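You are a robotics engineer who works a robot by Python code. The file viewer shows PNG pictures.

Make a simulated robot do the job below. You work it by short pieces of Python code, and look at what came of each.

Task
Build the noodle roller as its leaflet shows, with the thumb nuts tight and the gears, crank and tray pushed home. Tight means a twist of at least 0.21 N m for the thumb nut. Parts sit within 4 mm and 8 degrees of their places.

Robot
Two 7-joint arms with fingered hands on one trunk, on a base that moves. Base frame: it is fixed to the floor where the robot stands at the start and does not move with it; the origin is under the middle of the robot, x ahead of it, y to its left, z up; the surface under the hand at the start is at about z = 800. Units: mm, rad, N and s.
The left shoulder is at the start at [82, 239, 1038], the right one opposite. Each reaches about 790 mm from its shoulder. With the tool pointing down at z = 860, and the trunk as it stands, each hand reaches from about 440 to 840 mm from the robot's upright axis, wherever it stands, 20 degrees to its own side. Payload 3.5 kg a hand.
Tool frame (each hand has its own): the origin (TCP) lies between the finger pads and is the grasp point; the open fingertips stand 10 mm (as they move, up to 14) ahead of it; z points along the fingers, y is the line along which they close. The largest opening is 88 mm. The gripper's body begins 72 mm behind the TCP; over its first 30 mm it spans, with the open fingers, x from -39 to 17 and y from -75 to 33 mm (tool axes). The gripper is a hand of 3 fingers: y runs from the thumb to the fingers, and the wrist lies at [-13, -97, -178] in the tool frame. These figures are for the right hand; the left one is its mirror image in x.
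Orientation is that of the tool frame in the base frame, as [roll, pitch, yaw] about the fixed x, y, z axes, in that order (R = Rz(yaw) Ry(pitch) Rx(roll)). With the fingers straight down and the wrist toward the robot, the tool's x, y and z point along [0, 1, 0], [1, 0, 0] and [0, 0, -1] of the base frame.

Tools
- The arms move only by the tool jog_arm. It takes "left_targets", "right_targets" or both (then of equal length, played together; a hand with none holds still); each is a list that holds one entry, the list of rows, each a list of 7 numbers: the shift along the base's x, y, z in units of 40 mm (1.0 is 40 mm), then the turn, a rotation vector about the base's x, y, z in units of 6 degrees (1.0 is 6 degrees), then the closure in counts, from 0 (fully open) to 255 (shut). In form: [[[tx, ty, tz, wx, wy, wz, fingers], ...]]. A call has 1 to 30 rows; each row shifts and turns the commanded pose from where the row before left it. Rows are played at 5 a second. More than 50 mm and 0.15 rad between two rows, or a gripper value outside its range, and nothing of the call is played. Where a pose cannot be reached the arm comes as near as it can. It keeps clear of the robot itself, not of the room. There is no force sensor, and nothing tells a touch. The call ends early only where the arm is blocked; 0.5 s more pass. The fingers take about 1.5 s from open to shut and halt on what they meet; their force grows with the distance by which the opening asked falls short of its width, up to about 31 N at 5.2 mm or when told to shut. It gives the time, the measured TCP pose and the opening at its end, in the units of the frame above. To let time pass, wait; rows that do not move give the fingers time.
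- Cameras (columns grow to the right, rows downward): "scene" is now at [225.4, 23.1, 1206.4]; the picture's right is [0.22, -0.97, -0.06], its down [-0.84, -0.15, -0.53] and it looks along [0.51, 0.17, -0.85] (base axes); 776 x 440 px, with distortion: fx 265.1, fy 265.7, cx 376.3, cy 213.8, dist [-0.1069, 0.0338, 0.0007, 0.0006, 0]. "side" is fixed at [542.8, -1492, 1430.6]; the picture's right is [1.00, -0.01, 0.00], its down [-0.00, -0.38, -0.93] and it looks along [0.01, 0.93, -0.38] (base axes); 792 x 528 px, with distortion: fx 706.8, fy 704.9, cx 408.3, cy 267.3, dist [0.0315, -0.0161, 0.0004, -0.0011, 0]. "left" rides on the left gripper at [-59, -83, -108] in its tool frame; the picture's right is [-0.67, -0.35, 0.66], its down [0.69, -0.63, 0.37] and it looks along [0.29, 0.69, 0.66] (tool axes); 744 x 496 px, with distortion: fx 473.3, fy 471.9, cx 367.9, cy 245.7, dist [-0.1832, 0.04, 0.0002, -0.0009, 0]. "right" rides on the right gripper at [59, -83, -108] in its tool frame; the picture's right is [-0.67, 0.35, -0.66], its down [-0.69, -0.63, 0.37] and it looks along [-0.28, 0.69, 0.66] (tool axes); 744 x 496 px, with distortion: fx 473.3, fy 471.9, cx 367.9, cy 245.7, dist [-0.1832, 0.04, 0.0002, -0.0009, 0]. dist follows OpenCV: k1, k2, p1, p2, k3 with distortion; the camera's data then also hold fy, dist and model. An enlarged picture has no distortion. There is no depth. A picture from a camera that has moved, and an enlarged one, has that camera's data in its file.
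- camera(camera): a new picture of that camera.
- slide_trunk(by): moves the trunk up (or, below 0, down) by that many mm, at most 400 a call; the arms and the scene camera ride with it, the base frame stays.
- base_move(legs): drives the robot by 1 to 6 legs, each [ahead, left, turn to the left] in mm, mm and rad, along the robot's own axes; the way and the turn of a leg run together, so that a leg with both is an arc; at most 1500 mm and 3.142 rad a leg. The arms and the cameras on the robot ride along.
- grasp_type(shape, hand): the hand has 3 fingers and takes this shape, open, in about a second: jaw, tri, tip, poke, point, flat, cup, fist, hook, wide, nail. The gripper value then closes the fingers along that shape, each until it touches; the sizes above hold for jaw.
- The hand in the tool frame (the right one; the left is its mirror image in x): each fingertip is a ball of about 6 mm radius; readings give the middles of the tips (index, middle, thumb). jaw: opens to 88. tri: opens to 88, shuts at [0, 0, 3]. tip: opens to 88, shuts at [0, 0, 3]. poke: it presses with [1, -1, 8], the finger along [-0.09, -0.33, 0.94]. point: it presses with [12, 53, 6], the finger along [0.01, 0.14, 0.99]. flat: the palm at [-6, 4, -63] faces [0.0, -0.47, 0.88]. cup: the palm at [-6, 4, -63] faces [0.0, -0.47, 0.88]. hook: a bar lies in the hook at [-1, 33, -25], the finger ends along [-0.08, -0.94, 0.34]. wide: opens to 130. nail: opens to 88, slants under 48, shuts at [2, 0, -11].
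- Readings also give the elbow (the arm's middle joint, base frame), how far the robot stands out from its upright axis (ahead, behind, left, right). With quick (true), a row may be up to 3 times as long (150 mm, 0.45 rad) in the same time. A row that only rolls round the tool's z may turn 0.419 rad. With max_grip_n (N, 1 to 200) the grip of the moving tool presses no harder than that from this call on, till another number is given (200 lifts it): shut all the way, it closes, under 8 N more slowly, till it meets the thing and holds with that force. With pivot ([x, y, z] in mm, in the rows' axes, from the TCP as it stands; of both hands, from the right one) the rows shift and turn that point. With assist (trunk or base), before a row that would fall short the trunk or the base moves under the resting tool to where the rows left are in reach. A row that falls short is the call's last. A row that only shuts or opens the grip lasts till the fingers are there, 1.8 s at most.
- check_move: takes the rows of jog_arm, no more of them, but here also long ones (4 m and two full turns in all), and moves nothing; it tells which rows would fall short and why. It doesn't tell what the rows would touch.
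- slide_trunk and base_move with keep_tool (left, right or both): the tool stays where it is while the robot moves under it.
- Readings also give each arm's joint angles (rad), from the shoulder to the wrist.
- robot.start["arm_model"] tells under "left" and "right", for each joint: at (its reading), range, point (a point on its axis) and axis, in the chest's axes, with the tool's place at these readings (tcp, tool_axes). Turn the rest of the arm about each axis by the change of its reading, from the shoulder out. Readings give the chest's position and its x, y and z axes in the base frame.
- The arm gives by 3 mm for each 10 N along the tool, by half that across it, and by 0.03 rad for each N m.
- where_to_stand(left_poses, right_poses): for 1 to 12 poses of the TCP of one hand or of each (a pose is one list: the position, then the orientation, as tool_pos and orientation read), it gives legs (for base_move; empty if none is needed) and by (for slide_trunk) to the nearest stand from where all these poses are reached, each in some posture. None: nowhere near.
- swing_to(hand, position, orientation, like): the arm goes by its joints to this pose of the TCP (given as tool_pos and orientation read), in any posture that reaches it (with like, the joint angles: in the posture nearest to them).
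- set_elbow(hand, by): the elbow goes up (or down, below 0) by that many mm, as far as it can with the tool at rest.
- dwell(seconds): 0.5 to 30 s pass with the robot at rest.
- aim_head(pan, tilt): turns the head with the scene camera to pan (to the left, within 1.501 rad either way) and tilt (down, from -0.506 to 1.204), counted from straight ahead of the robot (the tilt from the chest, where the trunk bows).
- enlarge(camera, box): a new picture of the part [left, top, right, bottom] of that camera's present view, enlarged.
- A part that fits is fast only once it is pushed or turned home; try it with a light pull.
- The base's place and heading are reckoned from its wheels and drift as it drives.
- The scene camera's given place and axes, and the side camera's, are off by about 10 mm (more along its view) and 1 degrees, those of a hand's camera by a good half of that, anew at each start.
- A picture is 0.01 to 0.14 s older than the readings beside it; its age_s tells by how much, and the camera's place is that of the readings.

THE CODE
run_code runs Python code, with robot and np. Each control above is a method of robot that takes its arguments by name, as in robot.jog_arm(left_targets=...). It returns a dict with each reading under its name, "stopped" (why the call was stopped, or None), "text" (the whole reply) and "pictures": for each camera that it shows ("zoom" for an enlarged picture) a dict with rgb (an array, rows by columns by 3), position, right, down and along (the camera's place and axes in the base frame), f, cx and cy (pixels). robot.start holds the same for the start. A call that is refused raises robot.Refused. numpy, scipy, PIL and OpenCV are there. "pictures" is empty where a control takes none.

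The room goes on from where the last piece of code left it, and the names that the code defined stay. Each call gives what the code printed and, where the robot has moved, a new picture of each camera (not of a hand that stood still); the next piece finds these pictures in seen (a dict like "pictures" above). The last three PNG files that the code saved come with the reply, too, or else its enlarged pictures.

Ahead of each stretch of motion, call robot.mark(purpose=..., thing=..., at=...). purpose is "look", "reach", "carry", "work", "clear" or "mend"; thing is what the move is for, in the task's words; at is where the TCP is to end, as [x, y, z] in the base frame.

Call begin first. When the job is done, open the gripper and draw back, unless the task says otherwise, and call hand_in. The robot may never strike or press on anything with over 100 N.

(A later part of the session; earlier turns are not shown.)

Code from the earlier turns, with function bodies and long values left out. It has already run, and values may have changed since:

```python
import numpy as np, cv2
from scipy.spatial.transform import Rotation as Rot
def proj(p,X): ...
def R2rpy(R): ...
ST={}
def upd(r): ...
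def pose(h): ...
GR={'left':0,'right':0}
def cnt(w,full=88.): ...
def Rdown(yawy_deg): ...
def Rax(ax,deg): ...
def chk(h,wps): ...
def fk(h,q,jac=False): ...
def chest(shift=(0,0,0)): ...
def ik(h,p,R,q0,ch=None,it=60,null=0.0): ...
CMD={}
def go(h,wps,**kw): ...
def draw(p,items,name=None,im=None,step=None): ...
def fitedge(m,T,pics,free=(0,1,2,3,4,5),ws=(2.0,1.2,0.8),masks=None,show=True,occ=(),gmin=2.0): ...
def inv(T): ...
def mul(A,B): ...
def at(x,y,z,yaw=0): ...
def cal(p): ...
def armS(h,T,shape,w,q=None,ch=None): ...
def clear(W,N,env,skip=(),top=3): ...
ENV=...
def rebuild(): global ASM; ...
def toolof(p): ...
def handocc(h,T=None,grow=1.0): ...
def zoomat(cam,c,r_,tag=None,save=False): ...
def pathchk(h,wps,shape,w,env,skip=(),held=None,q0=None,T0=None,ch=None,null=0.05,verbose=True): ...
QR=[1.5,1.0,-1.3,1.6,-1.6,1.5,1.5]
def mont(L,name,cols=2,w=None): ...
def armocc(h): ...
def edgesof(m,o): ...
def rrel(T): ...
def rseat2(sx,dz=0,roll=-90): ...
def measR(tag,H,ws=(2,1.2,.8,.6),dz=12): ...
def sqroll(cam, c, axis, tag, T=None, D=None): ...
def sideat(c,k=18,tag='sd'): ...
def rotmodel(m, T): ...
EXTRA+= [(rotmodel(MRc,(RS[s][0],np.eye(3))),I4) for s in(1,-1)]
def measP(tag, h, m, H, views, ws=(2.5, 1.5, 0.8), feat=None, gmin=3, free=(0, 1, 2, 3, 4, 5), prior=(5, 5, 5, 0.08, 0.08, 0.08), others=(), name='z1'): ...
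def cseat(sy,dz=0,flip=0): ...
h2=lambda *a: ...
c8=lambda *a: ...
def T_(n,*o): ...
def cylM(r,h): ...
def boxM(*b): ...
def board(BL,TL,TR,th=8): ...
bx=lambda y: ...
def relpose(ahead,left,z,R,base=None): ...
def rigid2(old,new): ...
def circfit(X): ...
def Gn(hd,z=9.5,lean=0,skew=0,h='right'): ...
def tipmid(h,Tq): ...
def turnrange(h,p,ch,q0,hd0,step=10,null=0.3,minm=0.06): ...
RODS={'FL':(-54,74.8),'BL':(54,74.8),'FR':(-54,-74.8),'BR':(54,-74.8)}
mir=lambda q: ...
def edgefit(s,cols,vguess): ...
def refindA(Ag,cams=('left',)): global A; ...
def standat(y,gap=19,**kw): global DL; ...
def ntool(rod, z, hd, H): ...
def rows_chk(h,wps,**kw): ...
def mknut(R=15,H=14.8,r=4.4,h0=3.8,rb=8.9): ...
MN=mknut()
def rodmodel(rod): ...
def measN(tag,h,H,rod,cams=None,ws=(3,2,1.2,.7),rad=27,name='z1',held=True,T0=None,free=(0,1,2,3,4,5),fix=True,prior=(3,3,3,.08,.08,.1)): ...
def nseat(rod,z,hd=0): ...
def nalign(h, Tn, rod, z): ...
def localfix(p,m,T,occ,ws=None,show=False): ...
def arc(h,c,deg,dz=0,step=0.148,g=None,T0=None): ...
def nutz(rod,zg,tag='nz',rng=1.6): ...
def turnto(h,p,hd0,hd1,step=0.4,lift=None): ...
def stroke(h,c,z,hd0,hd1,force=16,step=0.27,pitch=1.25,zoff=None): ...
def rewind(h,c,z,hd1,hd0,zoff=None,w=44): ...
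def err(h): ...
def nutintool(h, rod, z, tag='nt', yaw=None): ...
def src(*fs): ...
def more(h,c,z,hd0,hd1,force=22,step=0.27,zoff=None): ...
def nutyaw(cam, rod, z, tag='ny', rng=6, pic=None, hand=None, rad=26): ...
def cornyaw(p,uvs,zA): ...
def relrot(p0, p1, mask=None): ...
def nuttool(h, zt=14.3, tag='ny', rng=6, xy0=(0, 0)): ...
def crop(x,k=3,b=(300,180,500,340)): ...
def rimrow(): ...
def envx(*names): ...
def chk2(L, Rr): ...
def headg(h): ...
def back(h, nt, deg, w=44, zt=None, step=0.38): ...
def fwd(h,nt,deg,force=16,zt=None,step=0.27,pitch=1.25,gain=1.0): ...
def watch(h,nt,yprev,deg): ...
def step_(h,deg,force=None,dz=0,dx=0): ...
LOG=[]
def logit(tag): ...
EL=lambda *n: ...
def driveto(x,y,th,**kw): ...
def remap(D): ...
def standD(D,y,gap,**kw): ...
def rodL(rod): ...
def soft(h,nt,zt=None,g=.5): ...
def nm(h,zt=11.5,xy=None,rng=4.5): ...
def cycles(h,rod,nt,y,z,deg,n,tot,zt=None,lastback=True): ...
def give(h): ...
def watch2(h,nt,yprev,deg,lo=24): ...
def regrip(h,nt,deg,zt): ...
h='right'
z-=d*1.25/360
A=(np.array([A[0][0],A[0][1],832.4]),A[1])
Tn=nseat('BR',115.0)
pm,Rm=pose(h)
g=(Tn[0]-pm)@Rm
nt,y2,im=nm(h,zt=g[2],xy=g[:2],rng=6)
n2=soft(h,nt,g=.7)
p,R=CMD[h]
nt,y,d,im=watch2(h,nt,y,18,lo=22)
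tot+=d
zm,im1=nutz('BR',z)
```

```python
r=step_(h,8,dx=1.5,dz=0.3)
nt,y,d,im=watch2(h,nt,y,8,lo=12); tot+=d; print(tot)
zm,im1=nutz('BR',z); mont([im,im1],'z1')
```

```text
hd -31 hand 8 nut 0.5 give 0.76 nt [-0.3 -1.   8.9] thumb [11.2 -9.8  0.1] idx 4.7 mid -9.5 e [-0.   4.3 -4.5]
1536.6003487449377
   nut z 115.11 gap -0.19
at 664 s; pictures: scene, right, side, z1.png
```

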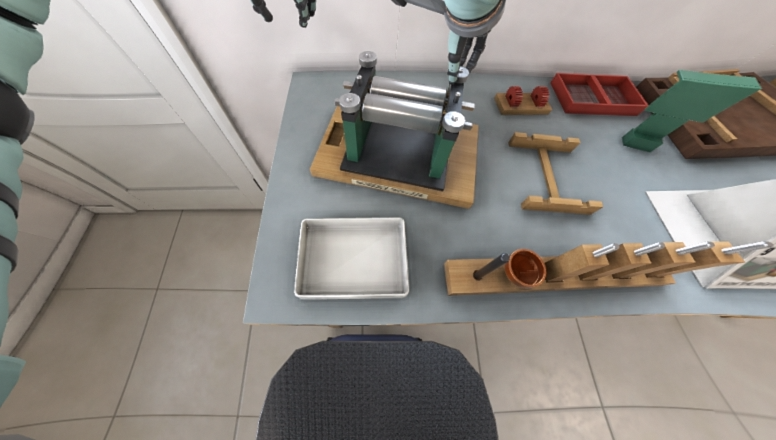

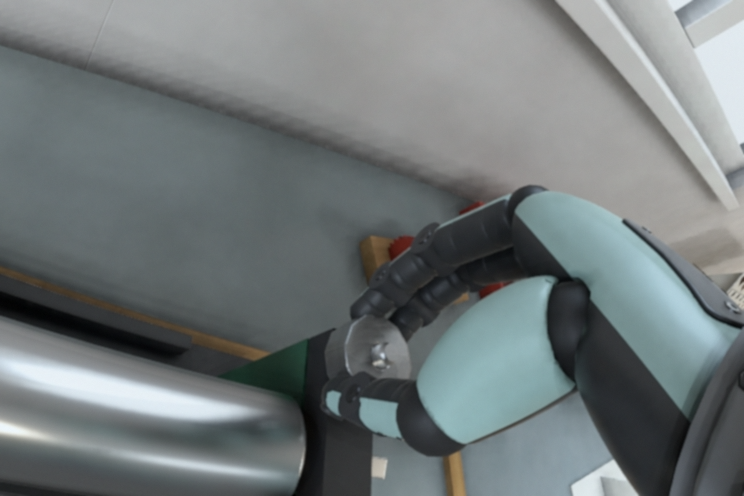

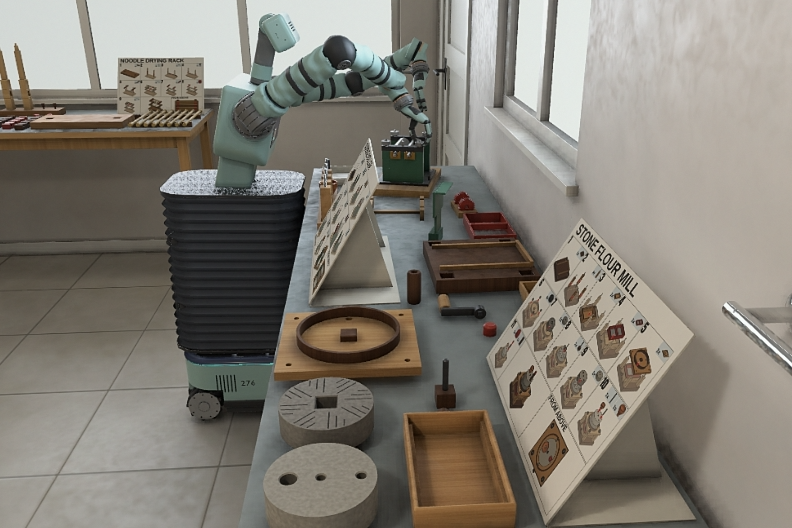

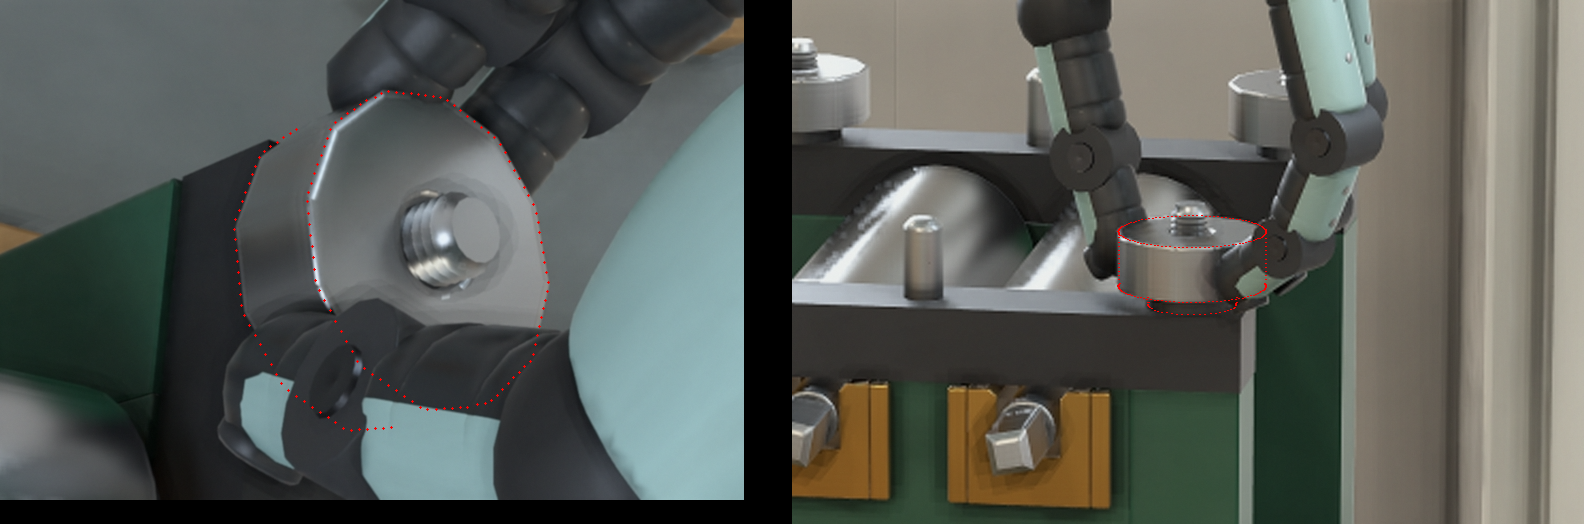

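```python
robot.mark(purpose='clear',thing='thumb nut',at=[float(v) for v in CMD[h][0]])
Tb=pose(h); qb=np.array(ST['right_joints']) if 'right_joints' in ST else None
print([k for k in ST if k.startswith('right')])
r=go(h,[dict(g=cnt(44),gnow=True)],quiet=True)
Ta=pose(h)
print('d tool',((Ta[0]-Tb[0])@Tb[1]).round(2),'rot tool deg',np.degrees(Rot.from_matrix(Tb[1].T@Ta[1]).as_rotvec()).round(2),give(h))
if qb is not None: print((np.array(ST['right_joints'])-qb).round(4))
nt,y,d,im=watch2(h,nt*[0,0,1],y,0,lo=15); mont([im],'z1')
```

```text
['right_tool_pos', 'right_orientation', 'right_width', 'right_shape', 'right_fingertips', 'right_joint angles', 'right_elbow', "right joints allow a turn about the tool's z of", 'right hand out of reach, approached as far as the arm can']
d tool [-2.82 -2.05 -1.42] rot tool deg [ 0.12 -0.29  0.28] 0.47244773463902573
  hd -31 hand 0 nut -2.0 give 0.47 nt [-0.6 -0.3 10.7] thumb [ -0.5 -29.2   1.5] idx 5.6 mid -8.7 e [-3.2  2.9 -3.1]
at 666 s; pictures: scene, right, side, z1.png
```

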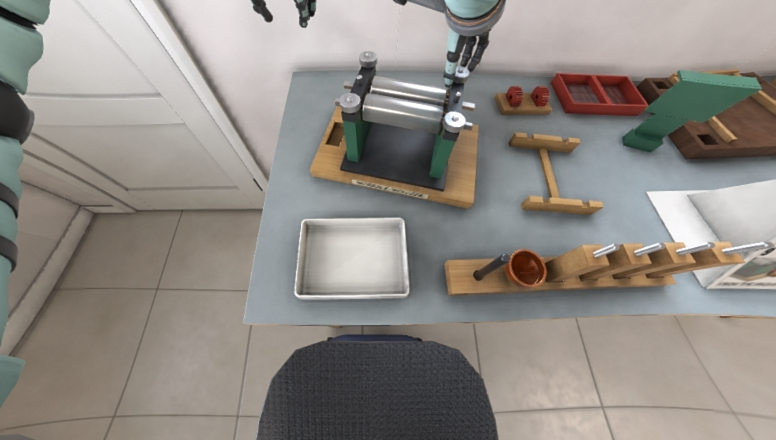

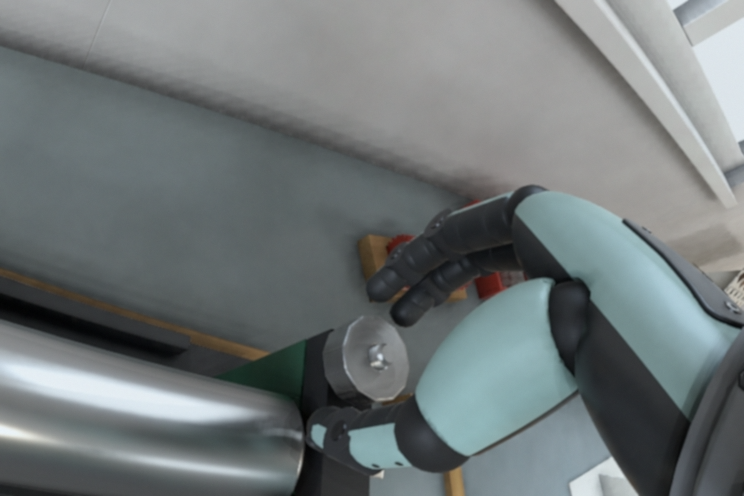

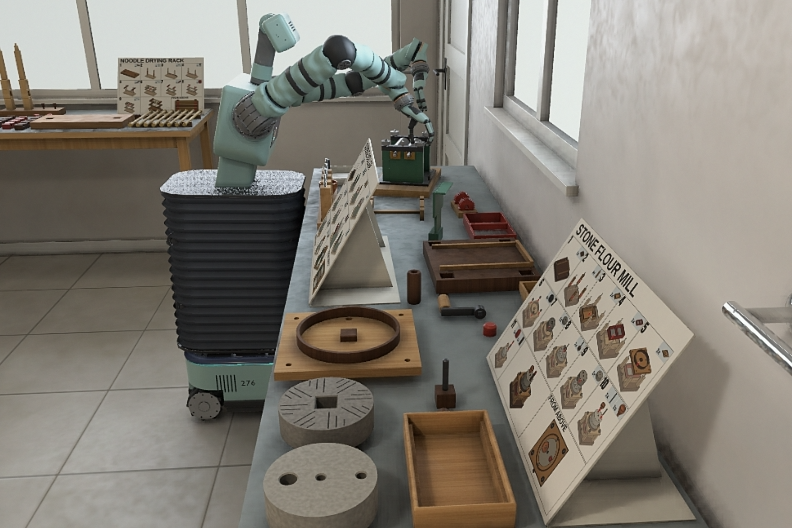

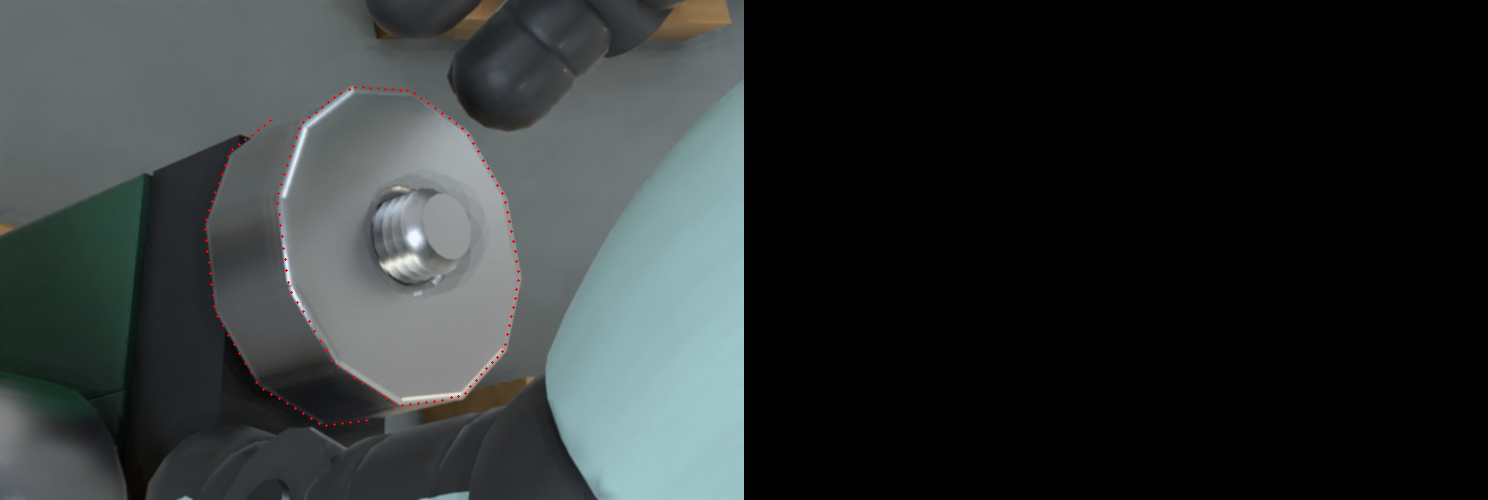

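```python
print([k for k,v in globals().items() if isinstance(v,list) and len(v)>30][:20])
print(ST['right_joint angles'],ST['right_tool_pos'],ST['right_orientation'])
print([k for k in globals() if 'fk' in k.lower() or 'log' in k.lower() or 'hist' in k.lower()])
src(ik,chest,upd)
print(y)
```

```text
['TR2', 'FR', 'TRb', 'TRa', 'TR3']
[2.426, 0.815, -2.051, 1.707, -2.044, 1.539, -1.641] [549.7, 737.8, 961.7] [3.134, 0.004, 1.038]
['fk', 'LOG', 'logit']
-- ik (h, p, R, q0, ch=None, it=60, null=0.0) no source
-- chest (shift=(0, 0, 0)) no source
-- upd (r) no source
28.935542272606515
at 666 s; pictures: none, as the robot has not moved
```

```python
import inspect
def fkd(h):
    q=np.array(ST[h+'_joint angles']); o=fk(h,q); c=chest()
    p=c[0]+c[1]@o[0]; R=c[1]@o[1]; pm,Rm=pose(h)
    return ((pm-p)@Rm).round(2), np.degrees(Rot.from_matrix(R.T@Rm).as_rotvec()).round(3)
print(chest()); print(fkd('right'),fkd('left'))
for l in LOG: print(l[0],l[4])
```

```text
(array([  -1.7,  792.2, 1058.6]), array([[ 0.958, -0.129,  0.255],
       [ 0.125,  0.992,  0.034],
       [-0.258, -0.   ,  0.966]]))
(array([2.85, 0.75, 1.82]), array([-0.042, -0.2  ,  0.01 ])) (array([ 2.93, -3.4 ,  2.95]), array([ 0.048, -0.152, -0.097]))
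open [ 2.073  0.48  -1.564  0.935 -1.475  2.304  0.305]
grip [ 2.079  0.473 -1.571  0.92  -1.478  2.316  0.29 ]
s0 [ 2.042  0.524 -1.503  0.984 -1.435  2.208  0.51 ]
s1 [ 2.004  0.574 -1.438  1.056 -1.396  2.086  0.726]
s2 [ 1.962  0.625 -1.379  1.141 -1.36   1.958  0.953]
free [ 2.037  0.628 -1.379  1.087 -1.358  2.042  0.92 ]
at 666 s; pictures: none, as the robot has not moved
```

```python
robot.mark(purpose='work',thing='thumb nut',at=[float(v) for v in CMD[h][0]])
TW=[]
def rec(tag): TW.append((tag,pose(h),CMD[h],np.array(ST[h+'_joint angles']),fkd(h))); print(tag,TW[-1][3],TW[-1][4])
rec('open')
p,R=CMD[h]; 
r=go(h,[dict(p=p+R@np.array([1.5,0,0.5]),v=20,g=255,gnow=True),dict(g=255,gnow=True)],max_grip_n=200,quiet=True)
r=step_(h,16); rec('t16')
nt,y,d,im=watch2(h,nt,y,16,lo=20); tot+=d; print(tot,y)
zm,im1=nutz('BR',z); mont([im,im1],'z1')
```

```text
open [ 2.426  0.815 -2.051  1.707 -2.044  1.539 -1.641] (array([2.85, 0.75, 1.82]), array([-0.042, -0.2  ,  0.01 ]))
t16 [ 2.424  0.712 -2.073  1.573 -1.981  1.698 -1.546] (array([2.34, 1.76, 2.34]), array([ 0.105, -0.149,  0.14 ]))
  hd -47 hand 16 nut 2.5 give 0.66 nt [-4.7  0.4  9. ] thumb [ 7.3 -6.7 -0.9] idx 3.9 mid -8.8 e [ 3.   4.7 -4.6]
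1539.126771424845 26.40911959269925
   nut z 115.26 gap -0.04
at 668 s; pictures: scene, right, side, z1.png
```

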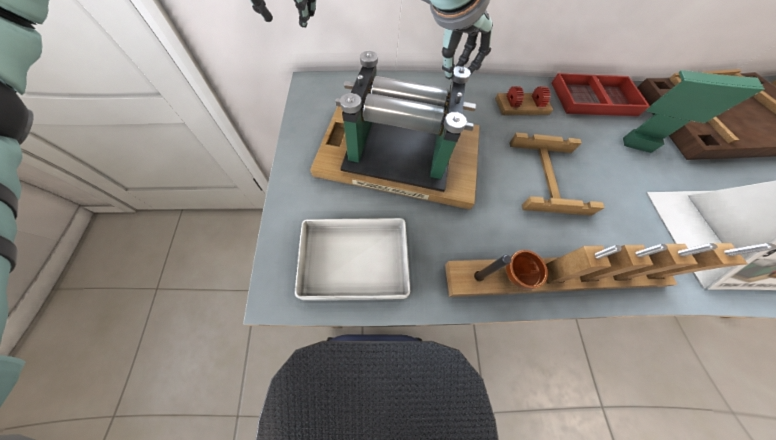

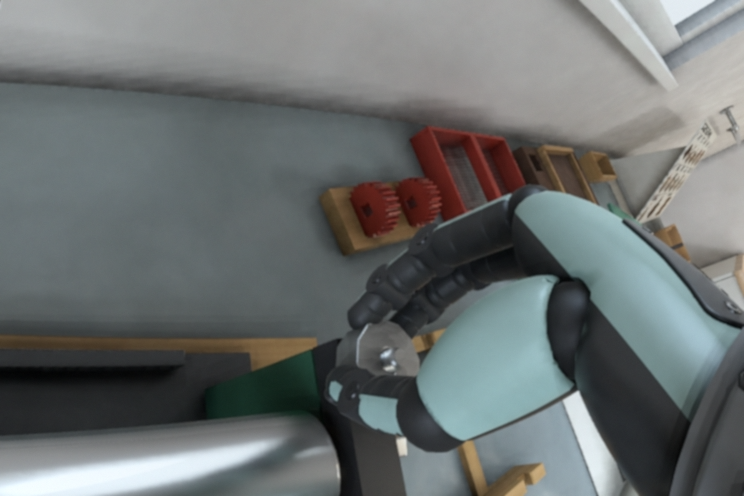

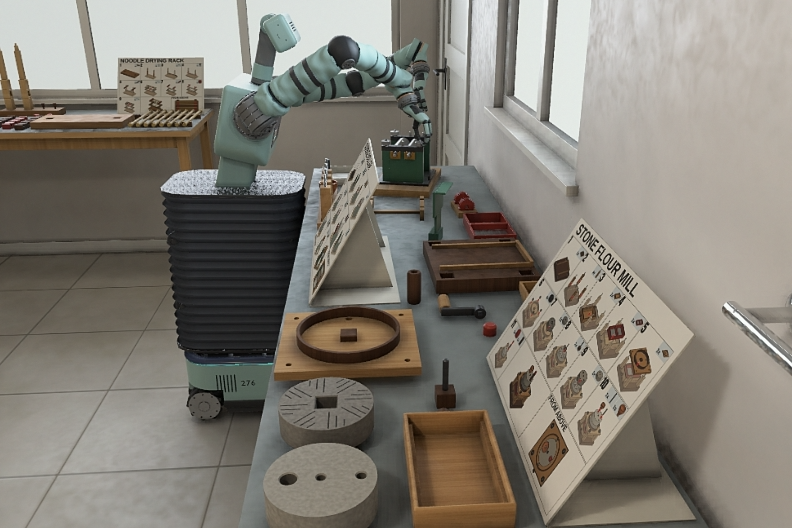

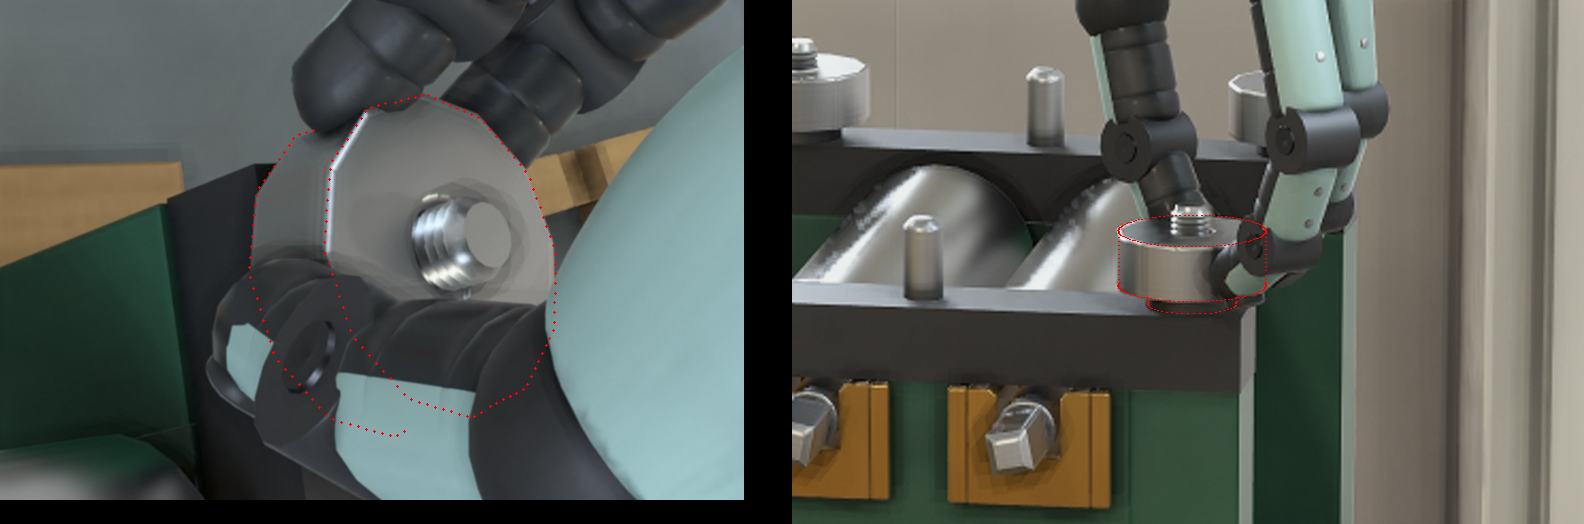

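```python
p,R=CMD[h]
CMD0=(p.copy(),R.copy())
n2=np.array([-0.5-1.0,0,10.8])
r=regrip(h,n2,30,10.8)
nt,y2,d,im=watch2(h,np.array([0,0,10.5]),28.9,0,lo=15); print(y2); y=y2
zm,im1=nutz('BR',z); mont([im,im1],'z1')
```

```text
hd -17 hand 0 nut 0.8 give 0.74 nt [-1.9  0.1 11.2] thumb [  0.  -28.    3.2] idx 5.1 mid -8.8 e [-1.9  2.8 -4.6]
28.119665424052762
   nut z 115.31 gap 0.01
at 669 s; pictures: scene, right, side, z1.png
```

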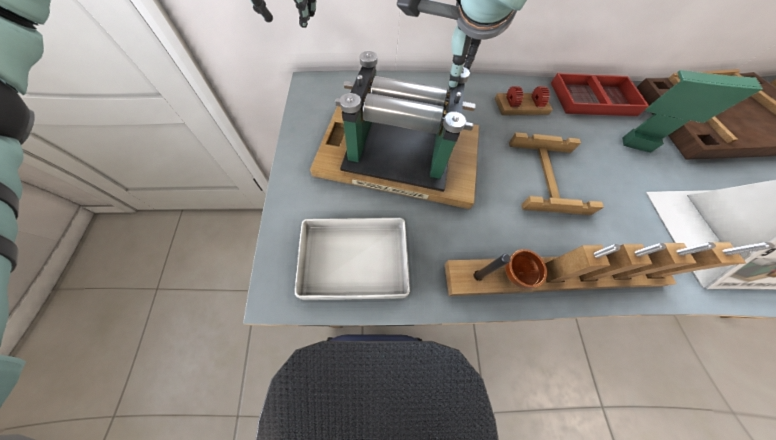

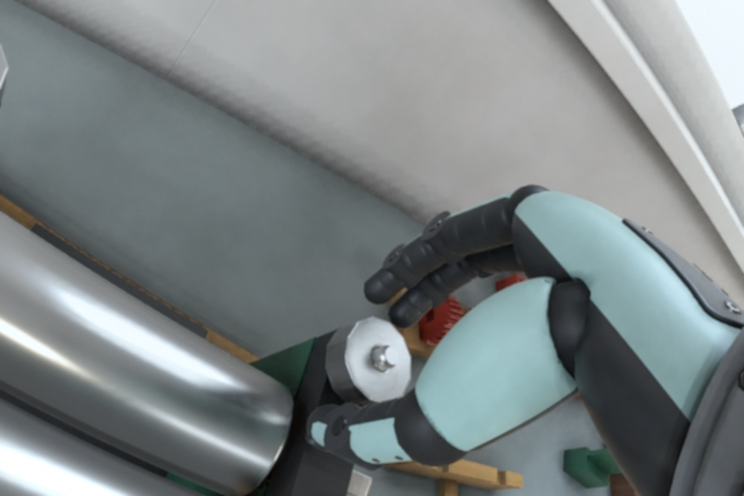

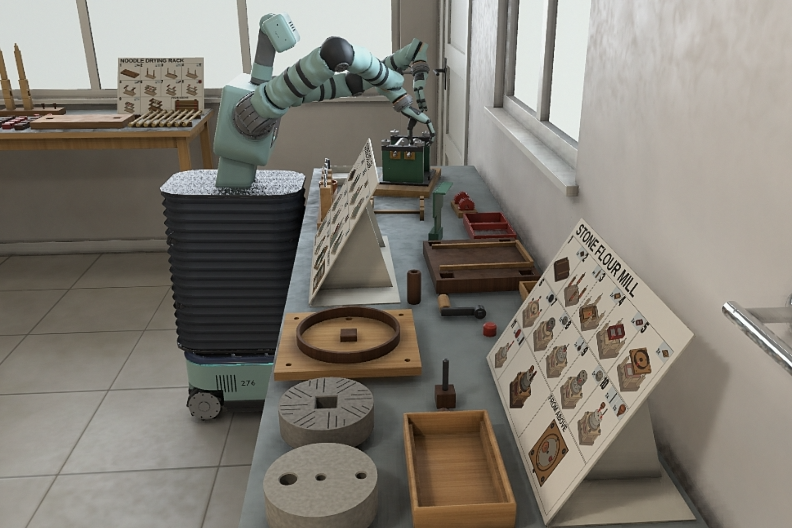

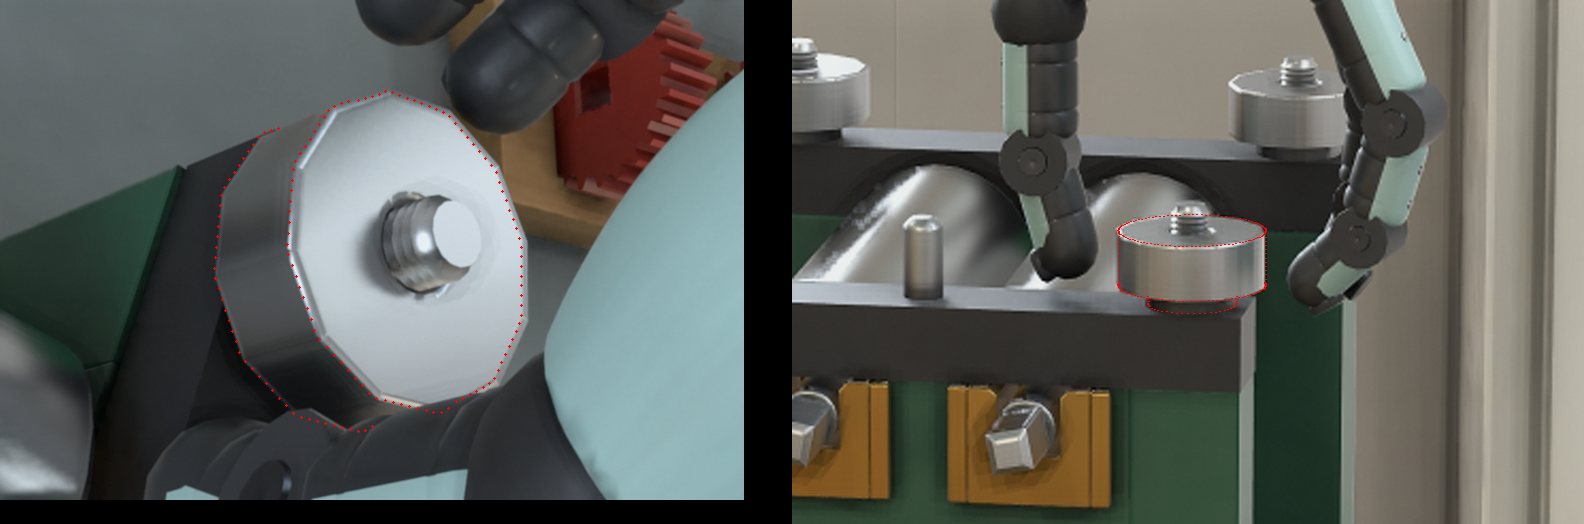

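```python
print([(e[1][0].round(1)) for e in EXTRA[-4:]], EXTRA[-1][0] is MN, RODS)
EXTRA.append((MN,mul(inv(A),nseat('BR',115.3)))); rebuild()
def sidep(h,rod,hd,tilt,zc=2.0,zr=124.7):
    s=1 if h=='right' else -1
    R=Rax([0,0,1],hd)@Rax([1,0,0],s*tilt)@Rdown(0); c=at(*RODS[rod],zr)[0]
    return c-R@np.array([0,0,zc]),R
for h_,rods in (('right',('BR','FR')),('left',('BL','FL'))):
  q0=np.array(ST[h_+'_joint angles'])
  for rod in rods:
    for tilt in (55,70):
        q=q0
        print(h_,rod,tilt)
        for hd in (30,10,-10,-30,-50):
            T=sidep(h_,rod,hd,tilt); q,e,m,el=ik(h_,T[0],T[1],q,chest(),it=60,null=.15)
            W,N=armS(h_,T,'tip',40,q,chest()); c=clear(W,N,ENV,(),3)
            print('   ',hd,'e%.0f m%.2f'%(e,m),q.round(1),el.round(),' '.join('%s:%s:%.0f'%(b,d,a) for a,b,d in c))
```

```text
[array([ -0.2,  74.8, 101. ]), array([-54. , -74.8, 115.1]), array([-54. ,  74.8, 115. ]), array([ 54. ,  74.8, 115. ])] True {'FL': (-54, 74.8), 'BL': (54, 74.8), 'FR': (-54, -74.8), 'BR': (54, -74.8)}
right BR 55
    30 e7 m0.02 [ 1.1  1.  -0.6  1.6 -1.5  1.1 -3. ] [318. 387. 981.] posts:upper:-31 asm:ttip:4 leaflet:upper:56
    10 e0 m0.64 [ 1.2  1.3 -0.9  1.9 -1.7  0.6 -2.2] [ 295.  347. 1042.] asm:ttip:3 posts:upper:30 leaflet:upper:72
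    -10 e0 m0.27 [ 1.2  1.3 -0.8  2.1 -2.6  0.9 -1.4] [ 294.  346. 1031.] asm:ttip:3 posts:upper:19 leaflet:upper:68
    -30 e47 m0.02 [ 1.8  1.3 -1.6  2.2 -2.8  1.2 -0.6] [ 319.  384. 1135.] asm:ttip:3 posts:forearm:93 leaflet:upper:108
    -50 e11 m0.02 [ 2.5  0.9 -2.3  2.2 -2.8  1.4 -0. ] [ 324.  513. 1254.] asm:ttip:5 spindle:wrist:104 posts:forearm:120
right BR 70
    30 e19 m0.02 [ 1.   0.8 -0.3  1.5 -1.5  1.2 -3. ] [308. 413. 919.] posts:upper:-77 asm:ttip:4 table:upper:62
    10 e0 m0.64 [ 0.9  1.1 -0.5  1.8 -1.6  0.6 -2.4] [279. 352. 960.] posts:upper:-52 asm:ttip:3 leaflet:upper:54
    -10 e0 m0.23 [ 0.8  1.  -0.4  2.1 -2.6  0.8 -1.6] [262. 364. 913.] posts:forearm:-70 asm:ttip:3 leaflet:upper:56
    -30 e140 m0.02 [ 1.5  1.3 -1.4  2.3 -2.8  1.3 -0.5] [ 310.  361. 1081.] asm:ttip:3 posts:forearm:47 spindle:wrist:67
    -50 e52 m0.02 [ 2.7  0.5 -2.5  2.2 -2.8  1.4  0.8] [ 295.  640. 1285.] asm:thumb:-2 spindle:wrist:57 posts:wrist:83
right FR 55
    30 e0 m0.34 [ 1.1  1.4 -0.8  2.1 -1.3  0.7 -2.7] [ 272.  327. 1035.] asm:middle:4 posts:upper:23 leaflet:forearm:81
    10 e0 m0.20 [ 1.1  1.4 -0.8  2.3 -2.2  0.6 -1.6] [ 256.  314. 1051.] asm:itip:3 posts:upper:42 spindle:ring:101
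    -10 e3 m0.02 [ 1.   1.3 -0.6  2.5 -2.8  1.2 -1.3] [ 271.  331. 1002.] posts:upper:-9 asm:itip:3 leaflet:upper:70
    -30 e104 m0.02 [ 2.7  0.9 -2.5  2.5 -2.8  1.4  0.2] [ 289.  503. 1292.] asm:itip:3 spindle:ring:64 posts:wrist:70
    -50 e9 m0.02 [ 2.6  0.7 -2.3  2.5 -2.8  1.7  0.2] [ 300.  570. 1291.] asm:ttip:5 spindle:ring:61 posts:ring:100
right FR 70
    30 e0 m0.25 [ 0.7  1.1 -0.4  2.  -1.4  0.9 -2.8] [254. 346. 931.] posts:forearm:-63 asm:index:2 leaflet:upper:58
    10 e0 m0.25 [ 0.7  1.3 -0.5  2.3 -2.1  0.5 -1.7] [232. 312. 974.] posts:forearm:-24 asm:itip:3 spindle:wrist:78
    -10 e18 m0.02 [ 0.5  0.8 -0.2  2.5 -2.8  1.2 -1.6] [212. 368. 860.] posts:forearm:-57 asm:itip:3 table:upper:12
    -30 e101 m0.02 [ 2.9 -0.1 -2.5  2.5 -2.8  1.6  1.5] [ 191.  787. 1263.] asm:itip:3 posts:wrist:28 spindle:ring:32
    -50 e24 m0.02 [ 2.9  0.1 -2.5  2.5 -2.8  1.5  1.1] [ 221.  737. 1292.] asm:ttip:5 spindle:ring:29 posts:ring:79
left BL 55
    30 e0 m0.60 [ 1.1  0.5 -0.4  1.9  0.9 -1.5  2.1] [ 245. 1144.  883.] asm:ttip:4 table:forearm:96 tray:forearm:112
    10 e0 m0.76 [ 1.1  0.6 -0.4  1.8  1.2 -1.2  1.6] [ 245. 1174.  907.] asm:ttip:3 table:forearm:132 tray:forearm:147
    -10 e0 m1.00 [ 1.2  0.6 -0.4  1.5  1.7 -1.3  1.1] [ 261. 1166.  926.] asm:ttip:3 table:upper:138 sill:index:154
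    -30 e0 m0.81 [ 1.3  0.4 -0.2  1.1  2.  -1.7  0.7] [ 293. 1110.  943.] asm:ttip:3 table:upper:112 tray:upper:126
    -50 e3 m0.07 [ 1.8  0.3  0.4  0.1  1.7 -2.2  0.3] [ 330. 1047. 1071.] asm:ttip:5 wall:wrist:100 sill:palm:116
left BL 70
    30 e0 m0.57 [ 0.9  0.3 -0.3  1.9  0.7 -1.3  1.9] [ 205. 1109.  827.] asm:thumb:-0 table:forearm:43 tray:forearm:69
    10 e0 m0.76 [ 0.9  0.5 -0.3  1.8  1.2 -1.   1.5] [ 220. 1164.  867.] asm:ttip:3 table:forearm:102 tray:forearm:122
    -10 e0 m0.90 [ 1.1  0.5 -0.2  1.4  1.8 -1.2  1. ] [ 247. 1148.  889.] asm:ttip:3 table:upper:103 tray:forearm:132
    -30 e0 m0.70 [ 1.3  0.3  0.   1.   2.1 -1.8  0.8] [ 290. 1087.  925.] asm:ttip:3 table:upper:84 tray:upper:97
    -50 e29 m0.33 [ 1.6  0.1  1.1  0.4  1.4 -2.5  0.6] [ 325. 1039. 1012.] asm:ttip:5 wall:wrist:84 sill:palm:119
left FL 55
    30 e0 m0.17 [ 0.8  0.4 -0.3  2.3  0.9 -1.9  2.3] [ 196. 1142.  833.] asm:itip:4 table:forearm:74 tray:forearm:100
    10 e0 m0.30 [ 0.8  0.6 -0.3  2.2  1.3 -1.5  1.8] [ 190. 1191.  859.] asm:itip:3 table:forearm:124 tray:forearm:146
    -10 e0 m0.53 [ 0.9  0.7 -0.3  2.   1.7 -1.3  1.4] [ 200. 1216.  893.] asm:itip:3 table:itip:150 tray:ttip:156
    -30 e0 m0.75 [ 1.   0.7 -0.3  1.7  2.1 -1.5  1. ] [ 230. 1194.  905.] asm:itip:3 table:upper:147 tray:ttip:158
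    -50 e0 m0.41 [ 1.2  0.5 -0.3  1.4  2.4 -1.9  0.8] [ 267. 1154.  925.] asm:middle:0 table:upper:127 tray:upper:153
left FL 70
    30 e0 m0.15 [ 0.6  0.3 -0.2  2.4  0.7 -1.5  2. ] [ 139. 1105.  784.] asm:itip:4 table:forearm:33 tray:forearm:66
    10 e0 m0.31 [ 0.7  0.5 -0.2  2.2  1.2 -1.3  1.7] [ 151. 1168.  816.] asm:itip:3 table:forearm:93 tray:forearm:121
    -10 e0 m0.57 [ 0.8  0.6 -0.2  1.9  1.8 -1.2  1.2] [ 176. 1200.  855.] asm:itip:3 table:forearm:129 tray:forearm:151
    -30 e0 m0.66 [ 0.9  0.5 -0.1  1.6  2.2 -1.6  1. ] [ 218. 1164.  866.] asm:itip:3 table:upper:108 tray:upper:140
    -50 e0 m0.31 [ 1.1  0.4 -0.2  1.3  2.6 -2.   0.9] [ 264. 1128.  900.] asm:middle:-3 table:upper:92 tray:upper:121
at 669 s; pictures: none, as the robot has not moved
```

```python
def scan(h_,rod,tilt,hds,seeds):
    for hd in hds:
        T=sidep(h_,rod,hd,tilt); best=None
        for q0 in seeds:
            q,e,m,el=ik(h_,T[0],T[1],np.array(q0),chest(),it=60,null=.1)
            if e>1: continue
            W,N=armS(h_,T,'tip',40,q,chest()); keep=np.array([n not in('ttip','itip') for n in N]); c=clear(W[keep],N[keep],ENV,(),2)
            s='m%.2f %s el %s %s'%(m,q.round(1),el.round(),' '.join('%s:%s:%.0f'%(b,d,a) for a,b,d in c))
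            if best is None or m>best[0]: best=(m,s)
        print('  ',rod,tilt,hd,best[1] if best else 'X')
qn=ST['right_joint angles']
for rod in ('BR','FR'):
    for tilt in (45,60):
        scan('right',rod,tilt,(20,0,-20,-45,-70,-95,-120),[qn,[1.4,1.0,-1.1,1.8,1.0,-1.0,1.0],[1.4,1.0,-1.1,1.8,-2.4,1.2,0.5]])
print(QR)
```

```text
BR 45 20 m0.76 [ 1.3  1.2 -0.8  1.8  2.  -0.9  1. ] el [ 312.  365. 1037.] asm:index:10 posts:upper:25
   BR 45 0 m0.53 [ 1.2  1.2 -0.8  2.   1.4 -1.   1.8] el [ 304.  356. 1034.] asm:index:10 posts:upper:22
   BR 45 -20 m0.39 [ 1.1  1.  -0.6  2.1  1.2 -1.6  2.4] el [317. 391. 970.] posts:upper:-42 asm:thumb:10
   BR 45 -45 m0.39 [ 0.9  0.1 -0.2  2.1  0.7 -2.4  2.3] el [284. 593. 831.] posts:upper:-60 spindle:forearm:-50
   BR 45 -70 m0.37 [ 2.4  0.8 -2.1  2.  -2.5  1.7 -0.3] el [ 335.  556. 1247.] asm:index:10 posts:upper:132
   BR 45 -95 m0.43 [ 2.4  0.5 -2.1  1.7 -2.2  2.  -0.3] el [ 336.  623. 1237.] asm:index:10 posts:upper:130
   BR 45 -120 m0.35 [ 2.4  0.3 -2.2  1.3 -2.   2.2 -0.4] el [ 336.  677. 1208.] asm:index:10 posts:upper:123
   BR 60 20 m0.76 [ 1.1  1.1 -0.6  1.7  2.1 -0.9  0.9] el [300. 365. 982.] posts:upper:-30 asm:index:10
   BR 60 0 m0.53 [ 1.   1.2 -0.7  2.   1.3 -0.7  1.8] el [ 284.  342. 1004.] posts:upper:-8 asm:index:10
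   BR 60 -20 m0.35 [ 0.8  0.8 -0.3  2.2  0.9 -1.4  2.2] el [279. 404. 888.] posts:forearm:-74 asm:thumb:9
   BR 60 -45 m0.30 [ 0.8  0.1 -0.2  2.2  0.4 -1.9  2.2] el [244. 581. 799.] spindle:forearm:-59 table:upper:-58
   BR 60 -70 m0.21 [ 0.8 -0.2 -0.2  2.1 -0.2 -2.   2.3] el [219. 672. 808.] table:upper:-49 spindle:forearm:-49
   BR 60 -95 m0.32 [ 2.5  0.4 -2.2  1.8 -2.3  1.9  0. ] el [ 327.  654. 1238.] asm:middle:8 posts:upper:132
   BR 60 -120 m0.26 [ 2.4  0.2 -2.3  1.3 -2.1  2.2 -0.2] el [ 327.  704. 1200.] asm:middle:1 posts:upper:123
   FR 45 20 m0.29 [ 1.2  1.4 -0.8  2.2  1.6 -0.8  1.4] el [ 272.  326. 1063.] asm:index:10 posts:upper:51
   FR 45 0 m0.11 [ 1.1  1.3 -0.6  2.4  1.3 -1.2  2.2] el [ 280.  336. 1019.] posts:upper:7 asm:index:10
   FR 45 -20 X
   FR 45 -45 m0.02 [ 2.4  1.  -2.   2.5 -2.8  1.7 -0.3] el [ 320.  497. 1254.] asm:index:10 spindle:ring:81
   FR 45 -70 m0.23 [ 2.6  0.7 -2.1  2.3 -2.4  1.9 -0.1] el [ 312.  588. 1277.] asm:index:10 spindle:ring:100
   FR 45 -95 m0.43 [ 2.5  0.5 -2.   2.  -2.1  2.1 -0.1] el [ 312.  639. 1265.] asm:index:10 spindle:palm:110
   FR 45 -120 m0.46 [ 2.5  0.4 -2.1  1.7 -1.9  2.2 -0.1] el [ 314.  674. 1246.] asm:index:10 spindle:middle:118
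   FR 60 20 m0.34 [ 1.   1.4 -0.8  2.2  1.8 -0.5  1.2] el [ 256.  315. 1039.] asm:index:7 posts:upper:30
   FR 60 0 m0.12 [ 0.7  1.2 -0.4  2.4  1.1 -1.   2.1] el [245. 325. 960.] posts:forearm:-30 asm:index:8
   FR 60 -20 X
   FR 60 -45 X
   FR 60 -70 m0.16 [ 2.6  0.5 -2.2  2.4 -2.5  1.9  0.3] el [ 294.  642. 1284.] asm:index:10 spindle:ring:69
   FR 60 -95 m0.38 [ 2.6  0.3 -2.1  2.  -2.2  2.   0.2] el [ 296.  682. 1264.] asm:index:10 spindle:palm:91
   FR 60 -120 m0.37 [ 2.5  0.2 -2.2  1.7 -1.9  2.3  0.1] el [ 297.  714. 1238.] asm:index:10 spindle:middle:108
[1.5, 1.0, -1.3, 1.6, -1.6, 1.5, 1.5]
at 669 s; pictures: none, as the robot has not moved
```

```python
import io,contextlib
def quiet(f,*a,**k):
    with contextlib.redirect_stdout(io.StringIO()): return f(*a,**k)
def escore(m,T,p,occ=None):
    g=cv2.GaussianBlur(p['rgb'].astype(np.float32),(0,0),1.3); gx=cv2.Sobel(g,cv2.CV_32F,1,0); gy=cv2.Sobel(g,cv2.CV_32F,0,1)
    X,Dd=m.samples((p['position']-T[0])@T[1],.5); Xw=X@T[1].T+T[0]; uv=proj(p,Xw).astype(np.float32); t=proj(p,Xw+0.2*Dd@T[1].T)-uv; t/=np.linalg.norm(t,axis=1)[:,None]+1e-9
    a=cv2.remap(gx,uv[:,:1].copy(),uv[:,1:].copy(),cv2.INTER_LINEAR)[:,0]; b=cv2.remap(gy,uv[:,:1].copy(),uv[:,1:].copy(),cv2.INTER_LINEAR)[:,0]
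    return np.minimum(np.linalg.norm(-t[:,1:]*a+t[:,:1]*b,axis=1),50).mean()
def nutw(h,rod,yaws=(0,6,12,18,24),off=np.zeros(3),tag='nw'):
    T0=nseat(rod,115.3); p=cal(zoomat(h,T0[0]+off+[0,0,9],24,tag)); Tq=toolof(p); ho=handocc(h,Tq); best=None
    for yw in yaws:
        T=nseat(rod,115.3,yw); T=(T[0]+off,T[1])
        T=quiet(fitedge,MN,T,[p],free=(0,1,2),ws=(4,2.5),occ=[ho],prior=(4,4,4,.1,.1,.1),show=False)
        T=quiet(fitedge,MN,T,[p],free=(0,1,2,5),ws=(1.5,.8,.5,.35),occ=[ho],prior=(4,4,4,.1,.1,.2),show=False)
        s=escore(MN,T,p)
        if best is None or s>best[0]: best=(s,T)
    s,T=best; yw=np.degrees(R2rpy(A[1].T@T[1])[2])%30; c=(T[0]+[0,0,9.3]-Tq[0])@Tq[1]
    print('  nut',rod,'yaw %.1f score %.1f'%(yw,s),'rim centre in tool',c.round(1),'off',(T[0]-T0[0]).round(1)); return yw,c,T,draw(p,[(MN,T)])
yw,c,T,im=nutw('right','BR'); mont([im],'z1')
```

```text
nut BR yaw 28.9 score 39.3 rim centre in tool [-2.6  0.3  2.8] off [-0.1 -1.3 -0.7]
at 669 s; pictures: z1.png
```

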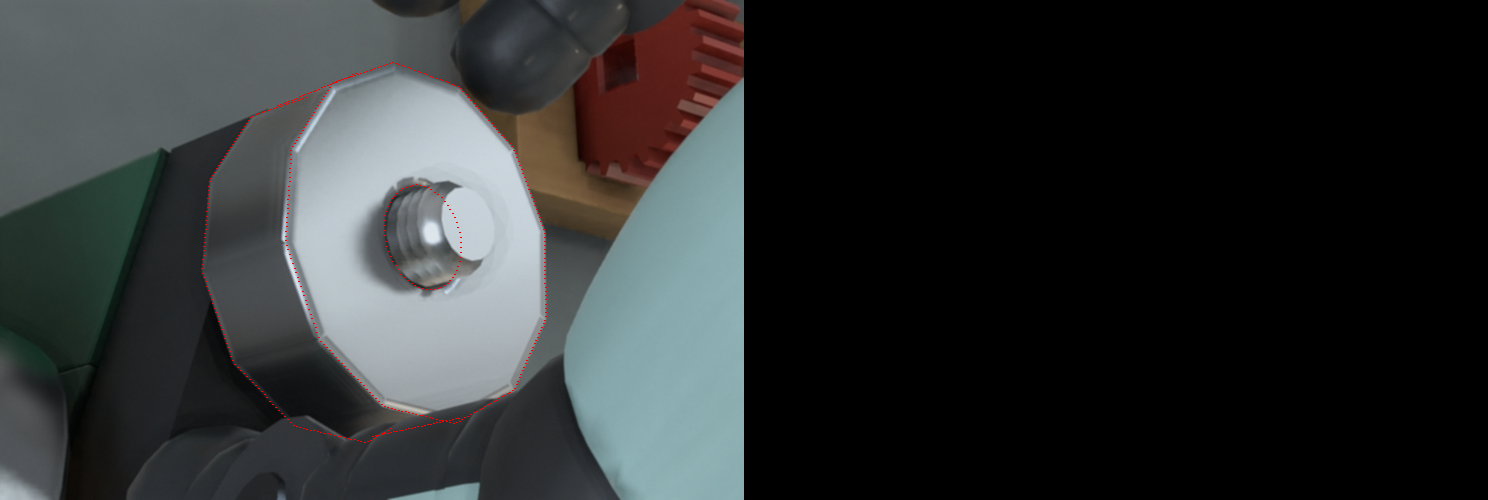

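```python
h='right'; Tg=sidep(h,'BR',-72,50); e0=pose(h)[0]-CMD[h][0]
hov=Tg[0]-Tg[1][:,2]*10+[0,0,24]-e0
wps=[dict(d=[0,0,22],v=25),dict(p=hov,R=Tg[1],w=.14)]
pathchk(h,wps,'jaw',44,ENV); c_=chk(h,wps)
q_,_=pathchk(h,[dict(p=hov,R=Tg[1])],'tip',88,ENV,T0=(hov,Tg[1]),q0=[2.4,.8,-2.1,2.,-2.5,1.7,-.3])
```

```text
wp 0 [553. 736. 986.] (17.6, 'asm', 'ttip')  m 0.53 e 0 [ 2.44  0.91 -2.01  1.74 -2.04  1.42 -1.84] [ 324.  513. 1253.]
  wp 1 [542. 730. 993.] (17.6, 'asm', 'ttip')  m 0.24 e 0 [ 2.4   0.83 -2.    2.04 -2.62  1.9  -0.38] [ 334.  535. 1246.]
right 5 rows: every row is in reach
right fingertips at the last pose, as now bent (base frame): [[557.0, 706.0, 995.0], [547.0, 703.0, 985.0], [536.0, 759.0, 992.0]]
  wp 0 [542. 730. 993.] (37.5, 'asm', 'ttip')  m 0.35 e 0 [ 2.49  0.79 -2.11  2.03 -2.51  1.78 -0.28] [ 322.  549. 1264.]
at 669 s; pictures: scene, side
```

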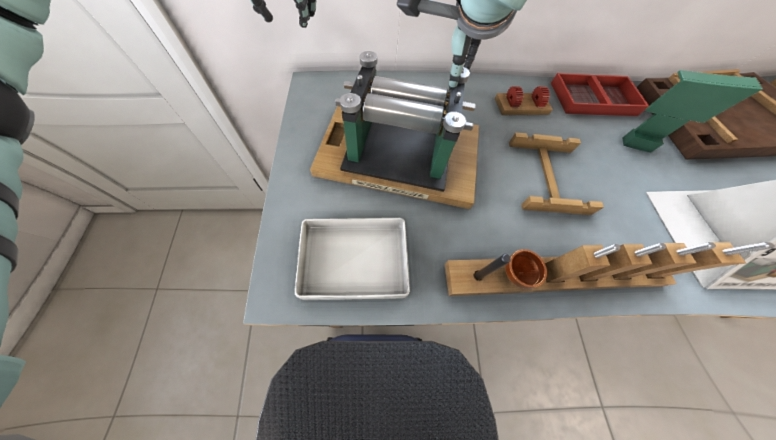

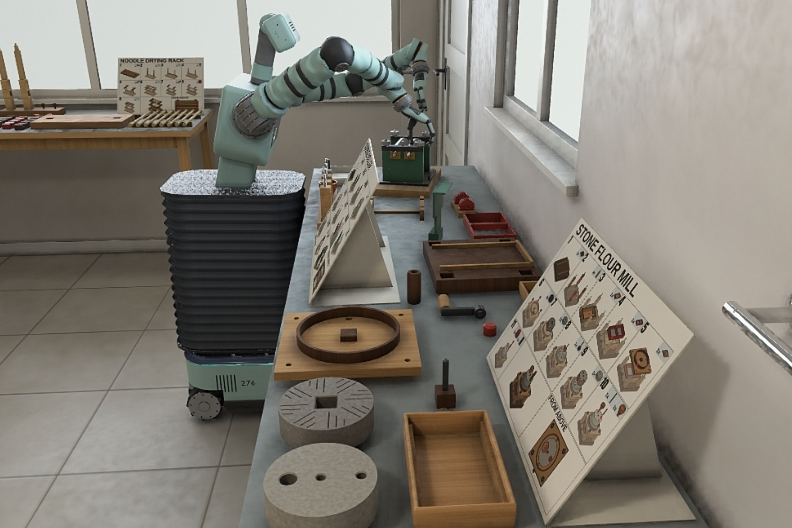

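```python
robot.mark(purpose='reach',thing='thumb nut',at=[float(v) for v in Tg[0]])
r=go(h,wps,quiet=True); print(r['stopped'])
upd(robot.grasp_type(shape='tip',hand='right')); GR[h]=0
print(ST['right_fingertips'],ST['right_joint angles'],pose(h)[0]-CMD[h][0])
yw,c,T,im=nutw('right','BR'); mont([im],'z1')
```

```text
None
[[0.4, 49.1, 1.7], [-6.2, -4.5, -35.1], [0.3, -49.3, 0.2]] [2.426, 0.817, -2.026, 2.054, -2.611, 1.897, -0.353] [-1.056  2.296 -3.428]
  nut BR yaw 28.7 score 37.4 rim centre in tool [-17.8   1.2  28.2] off [ 1.3 -0.9 -0.4]
at 673 s; pictures: scene, right, side, z1.png
```

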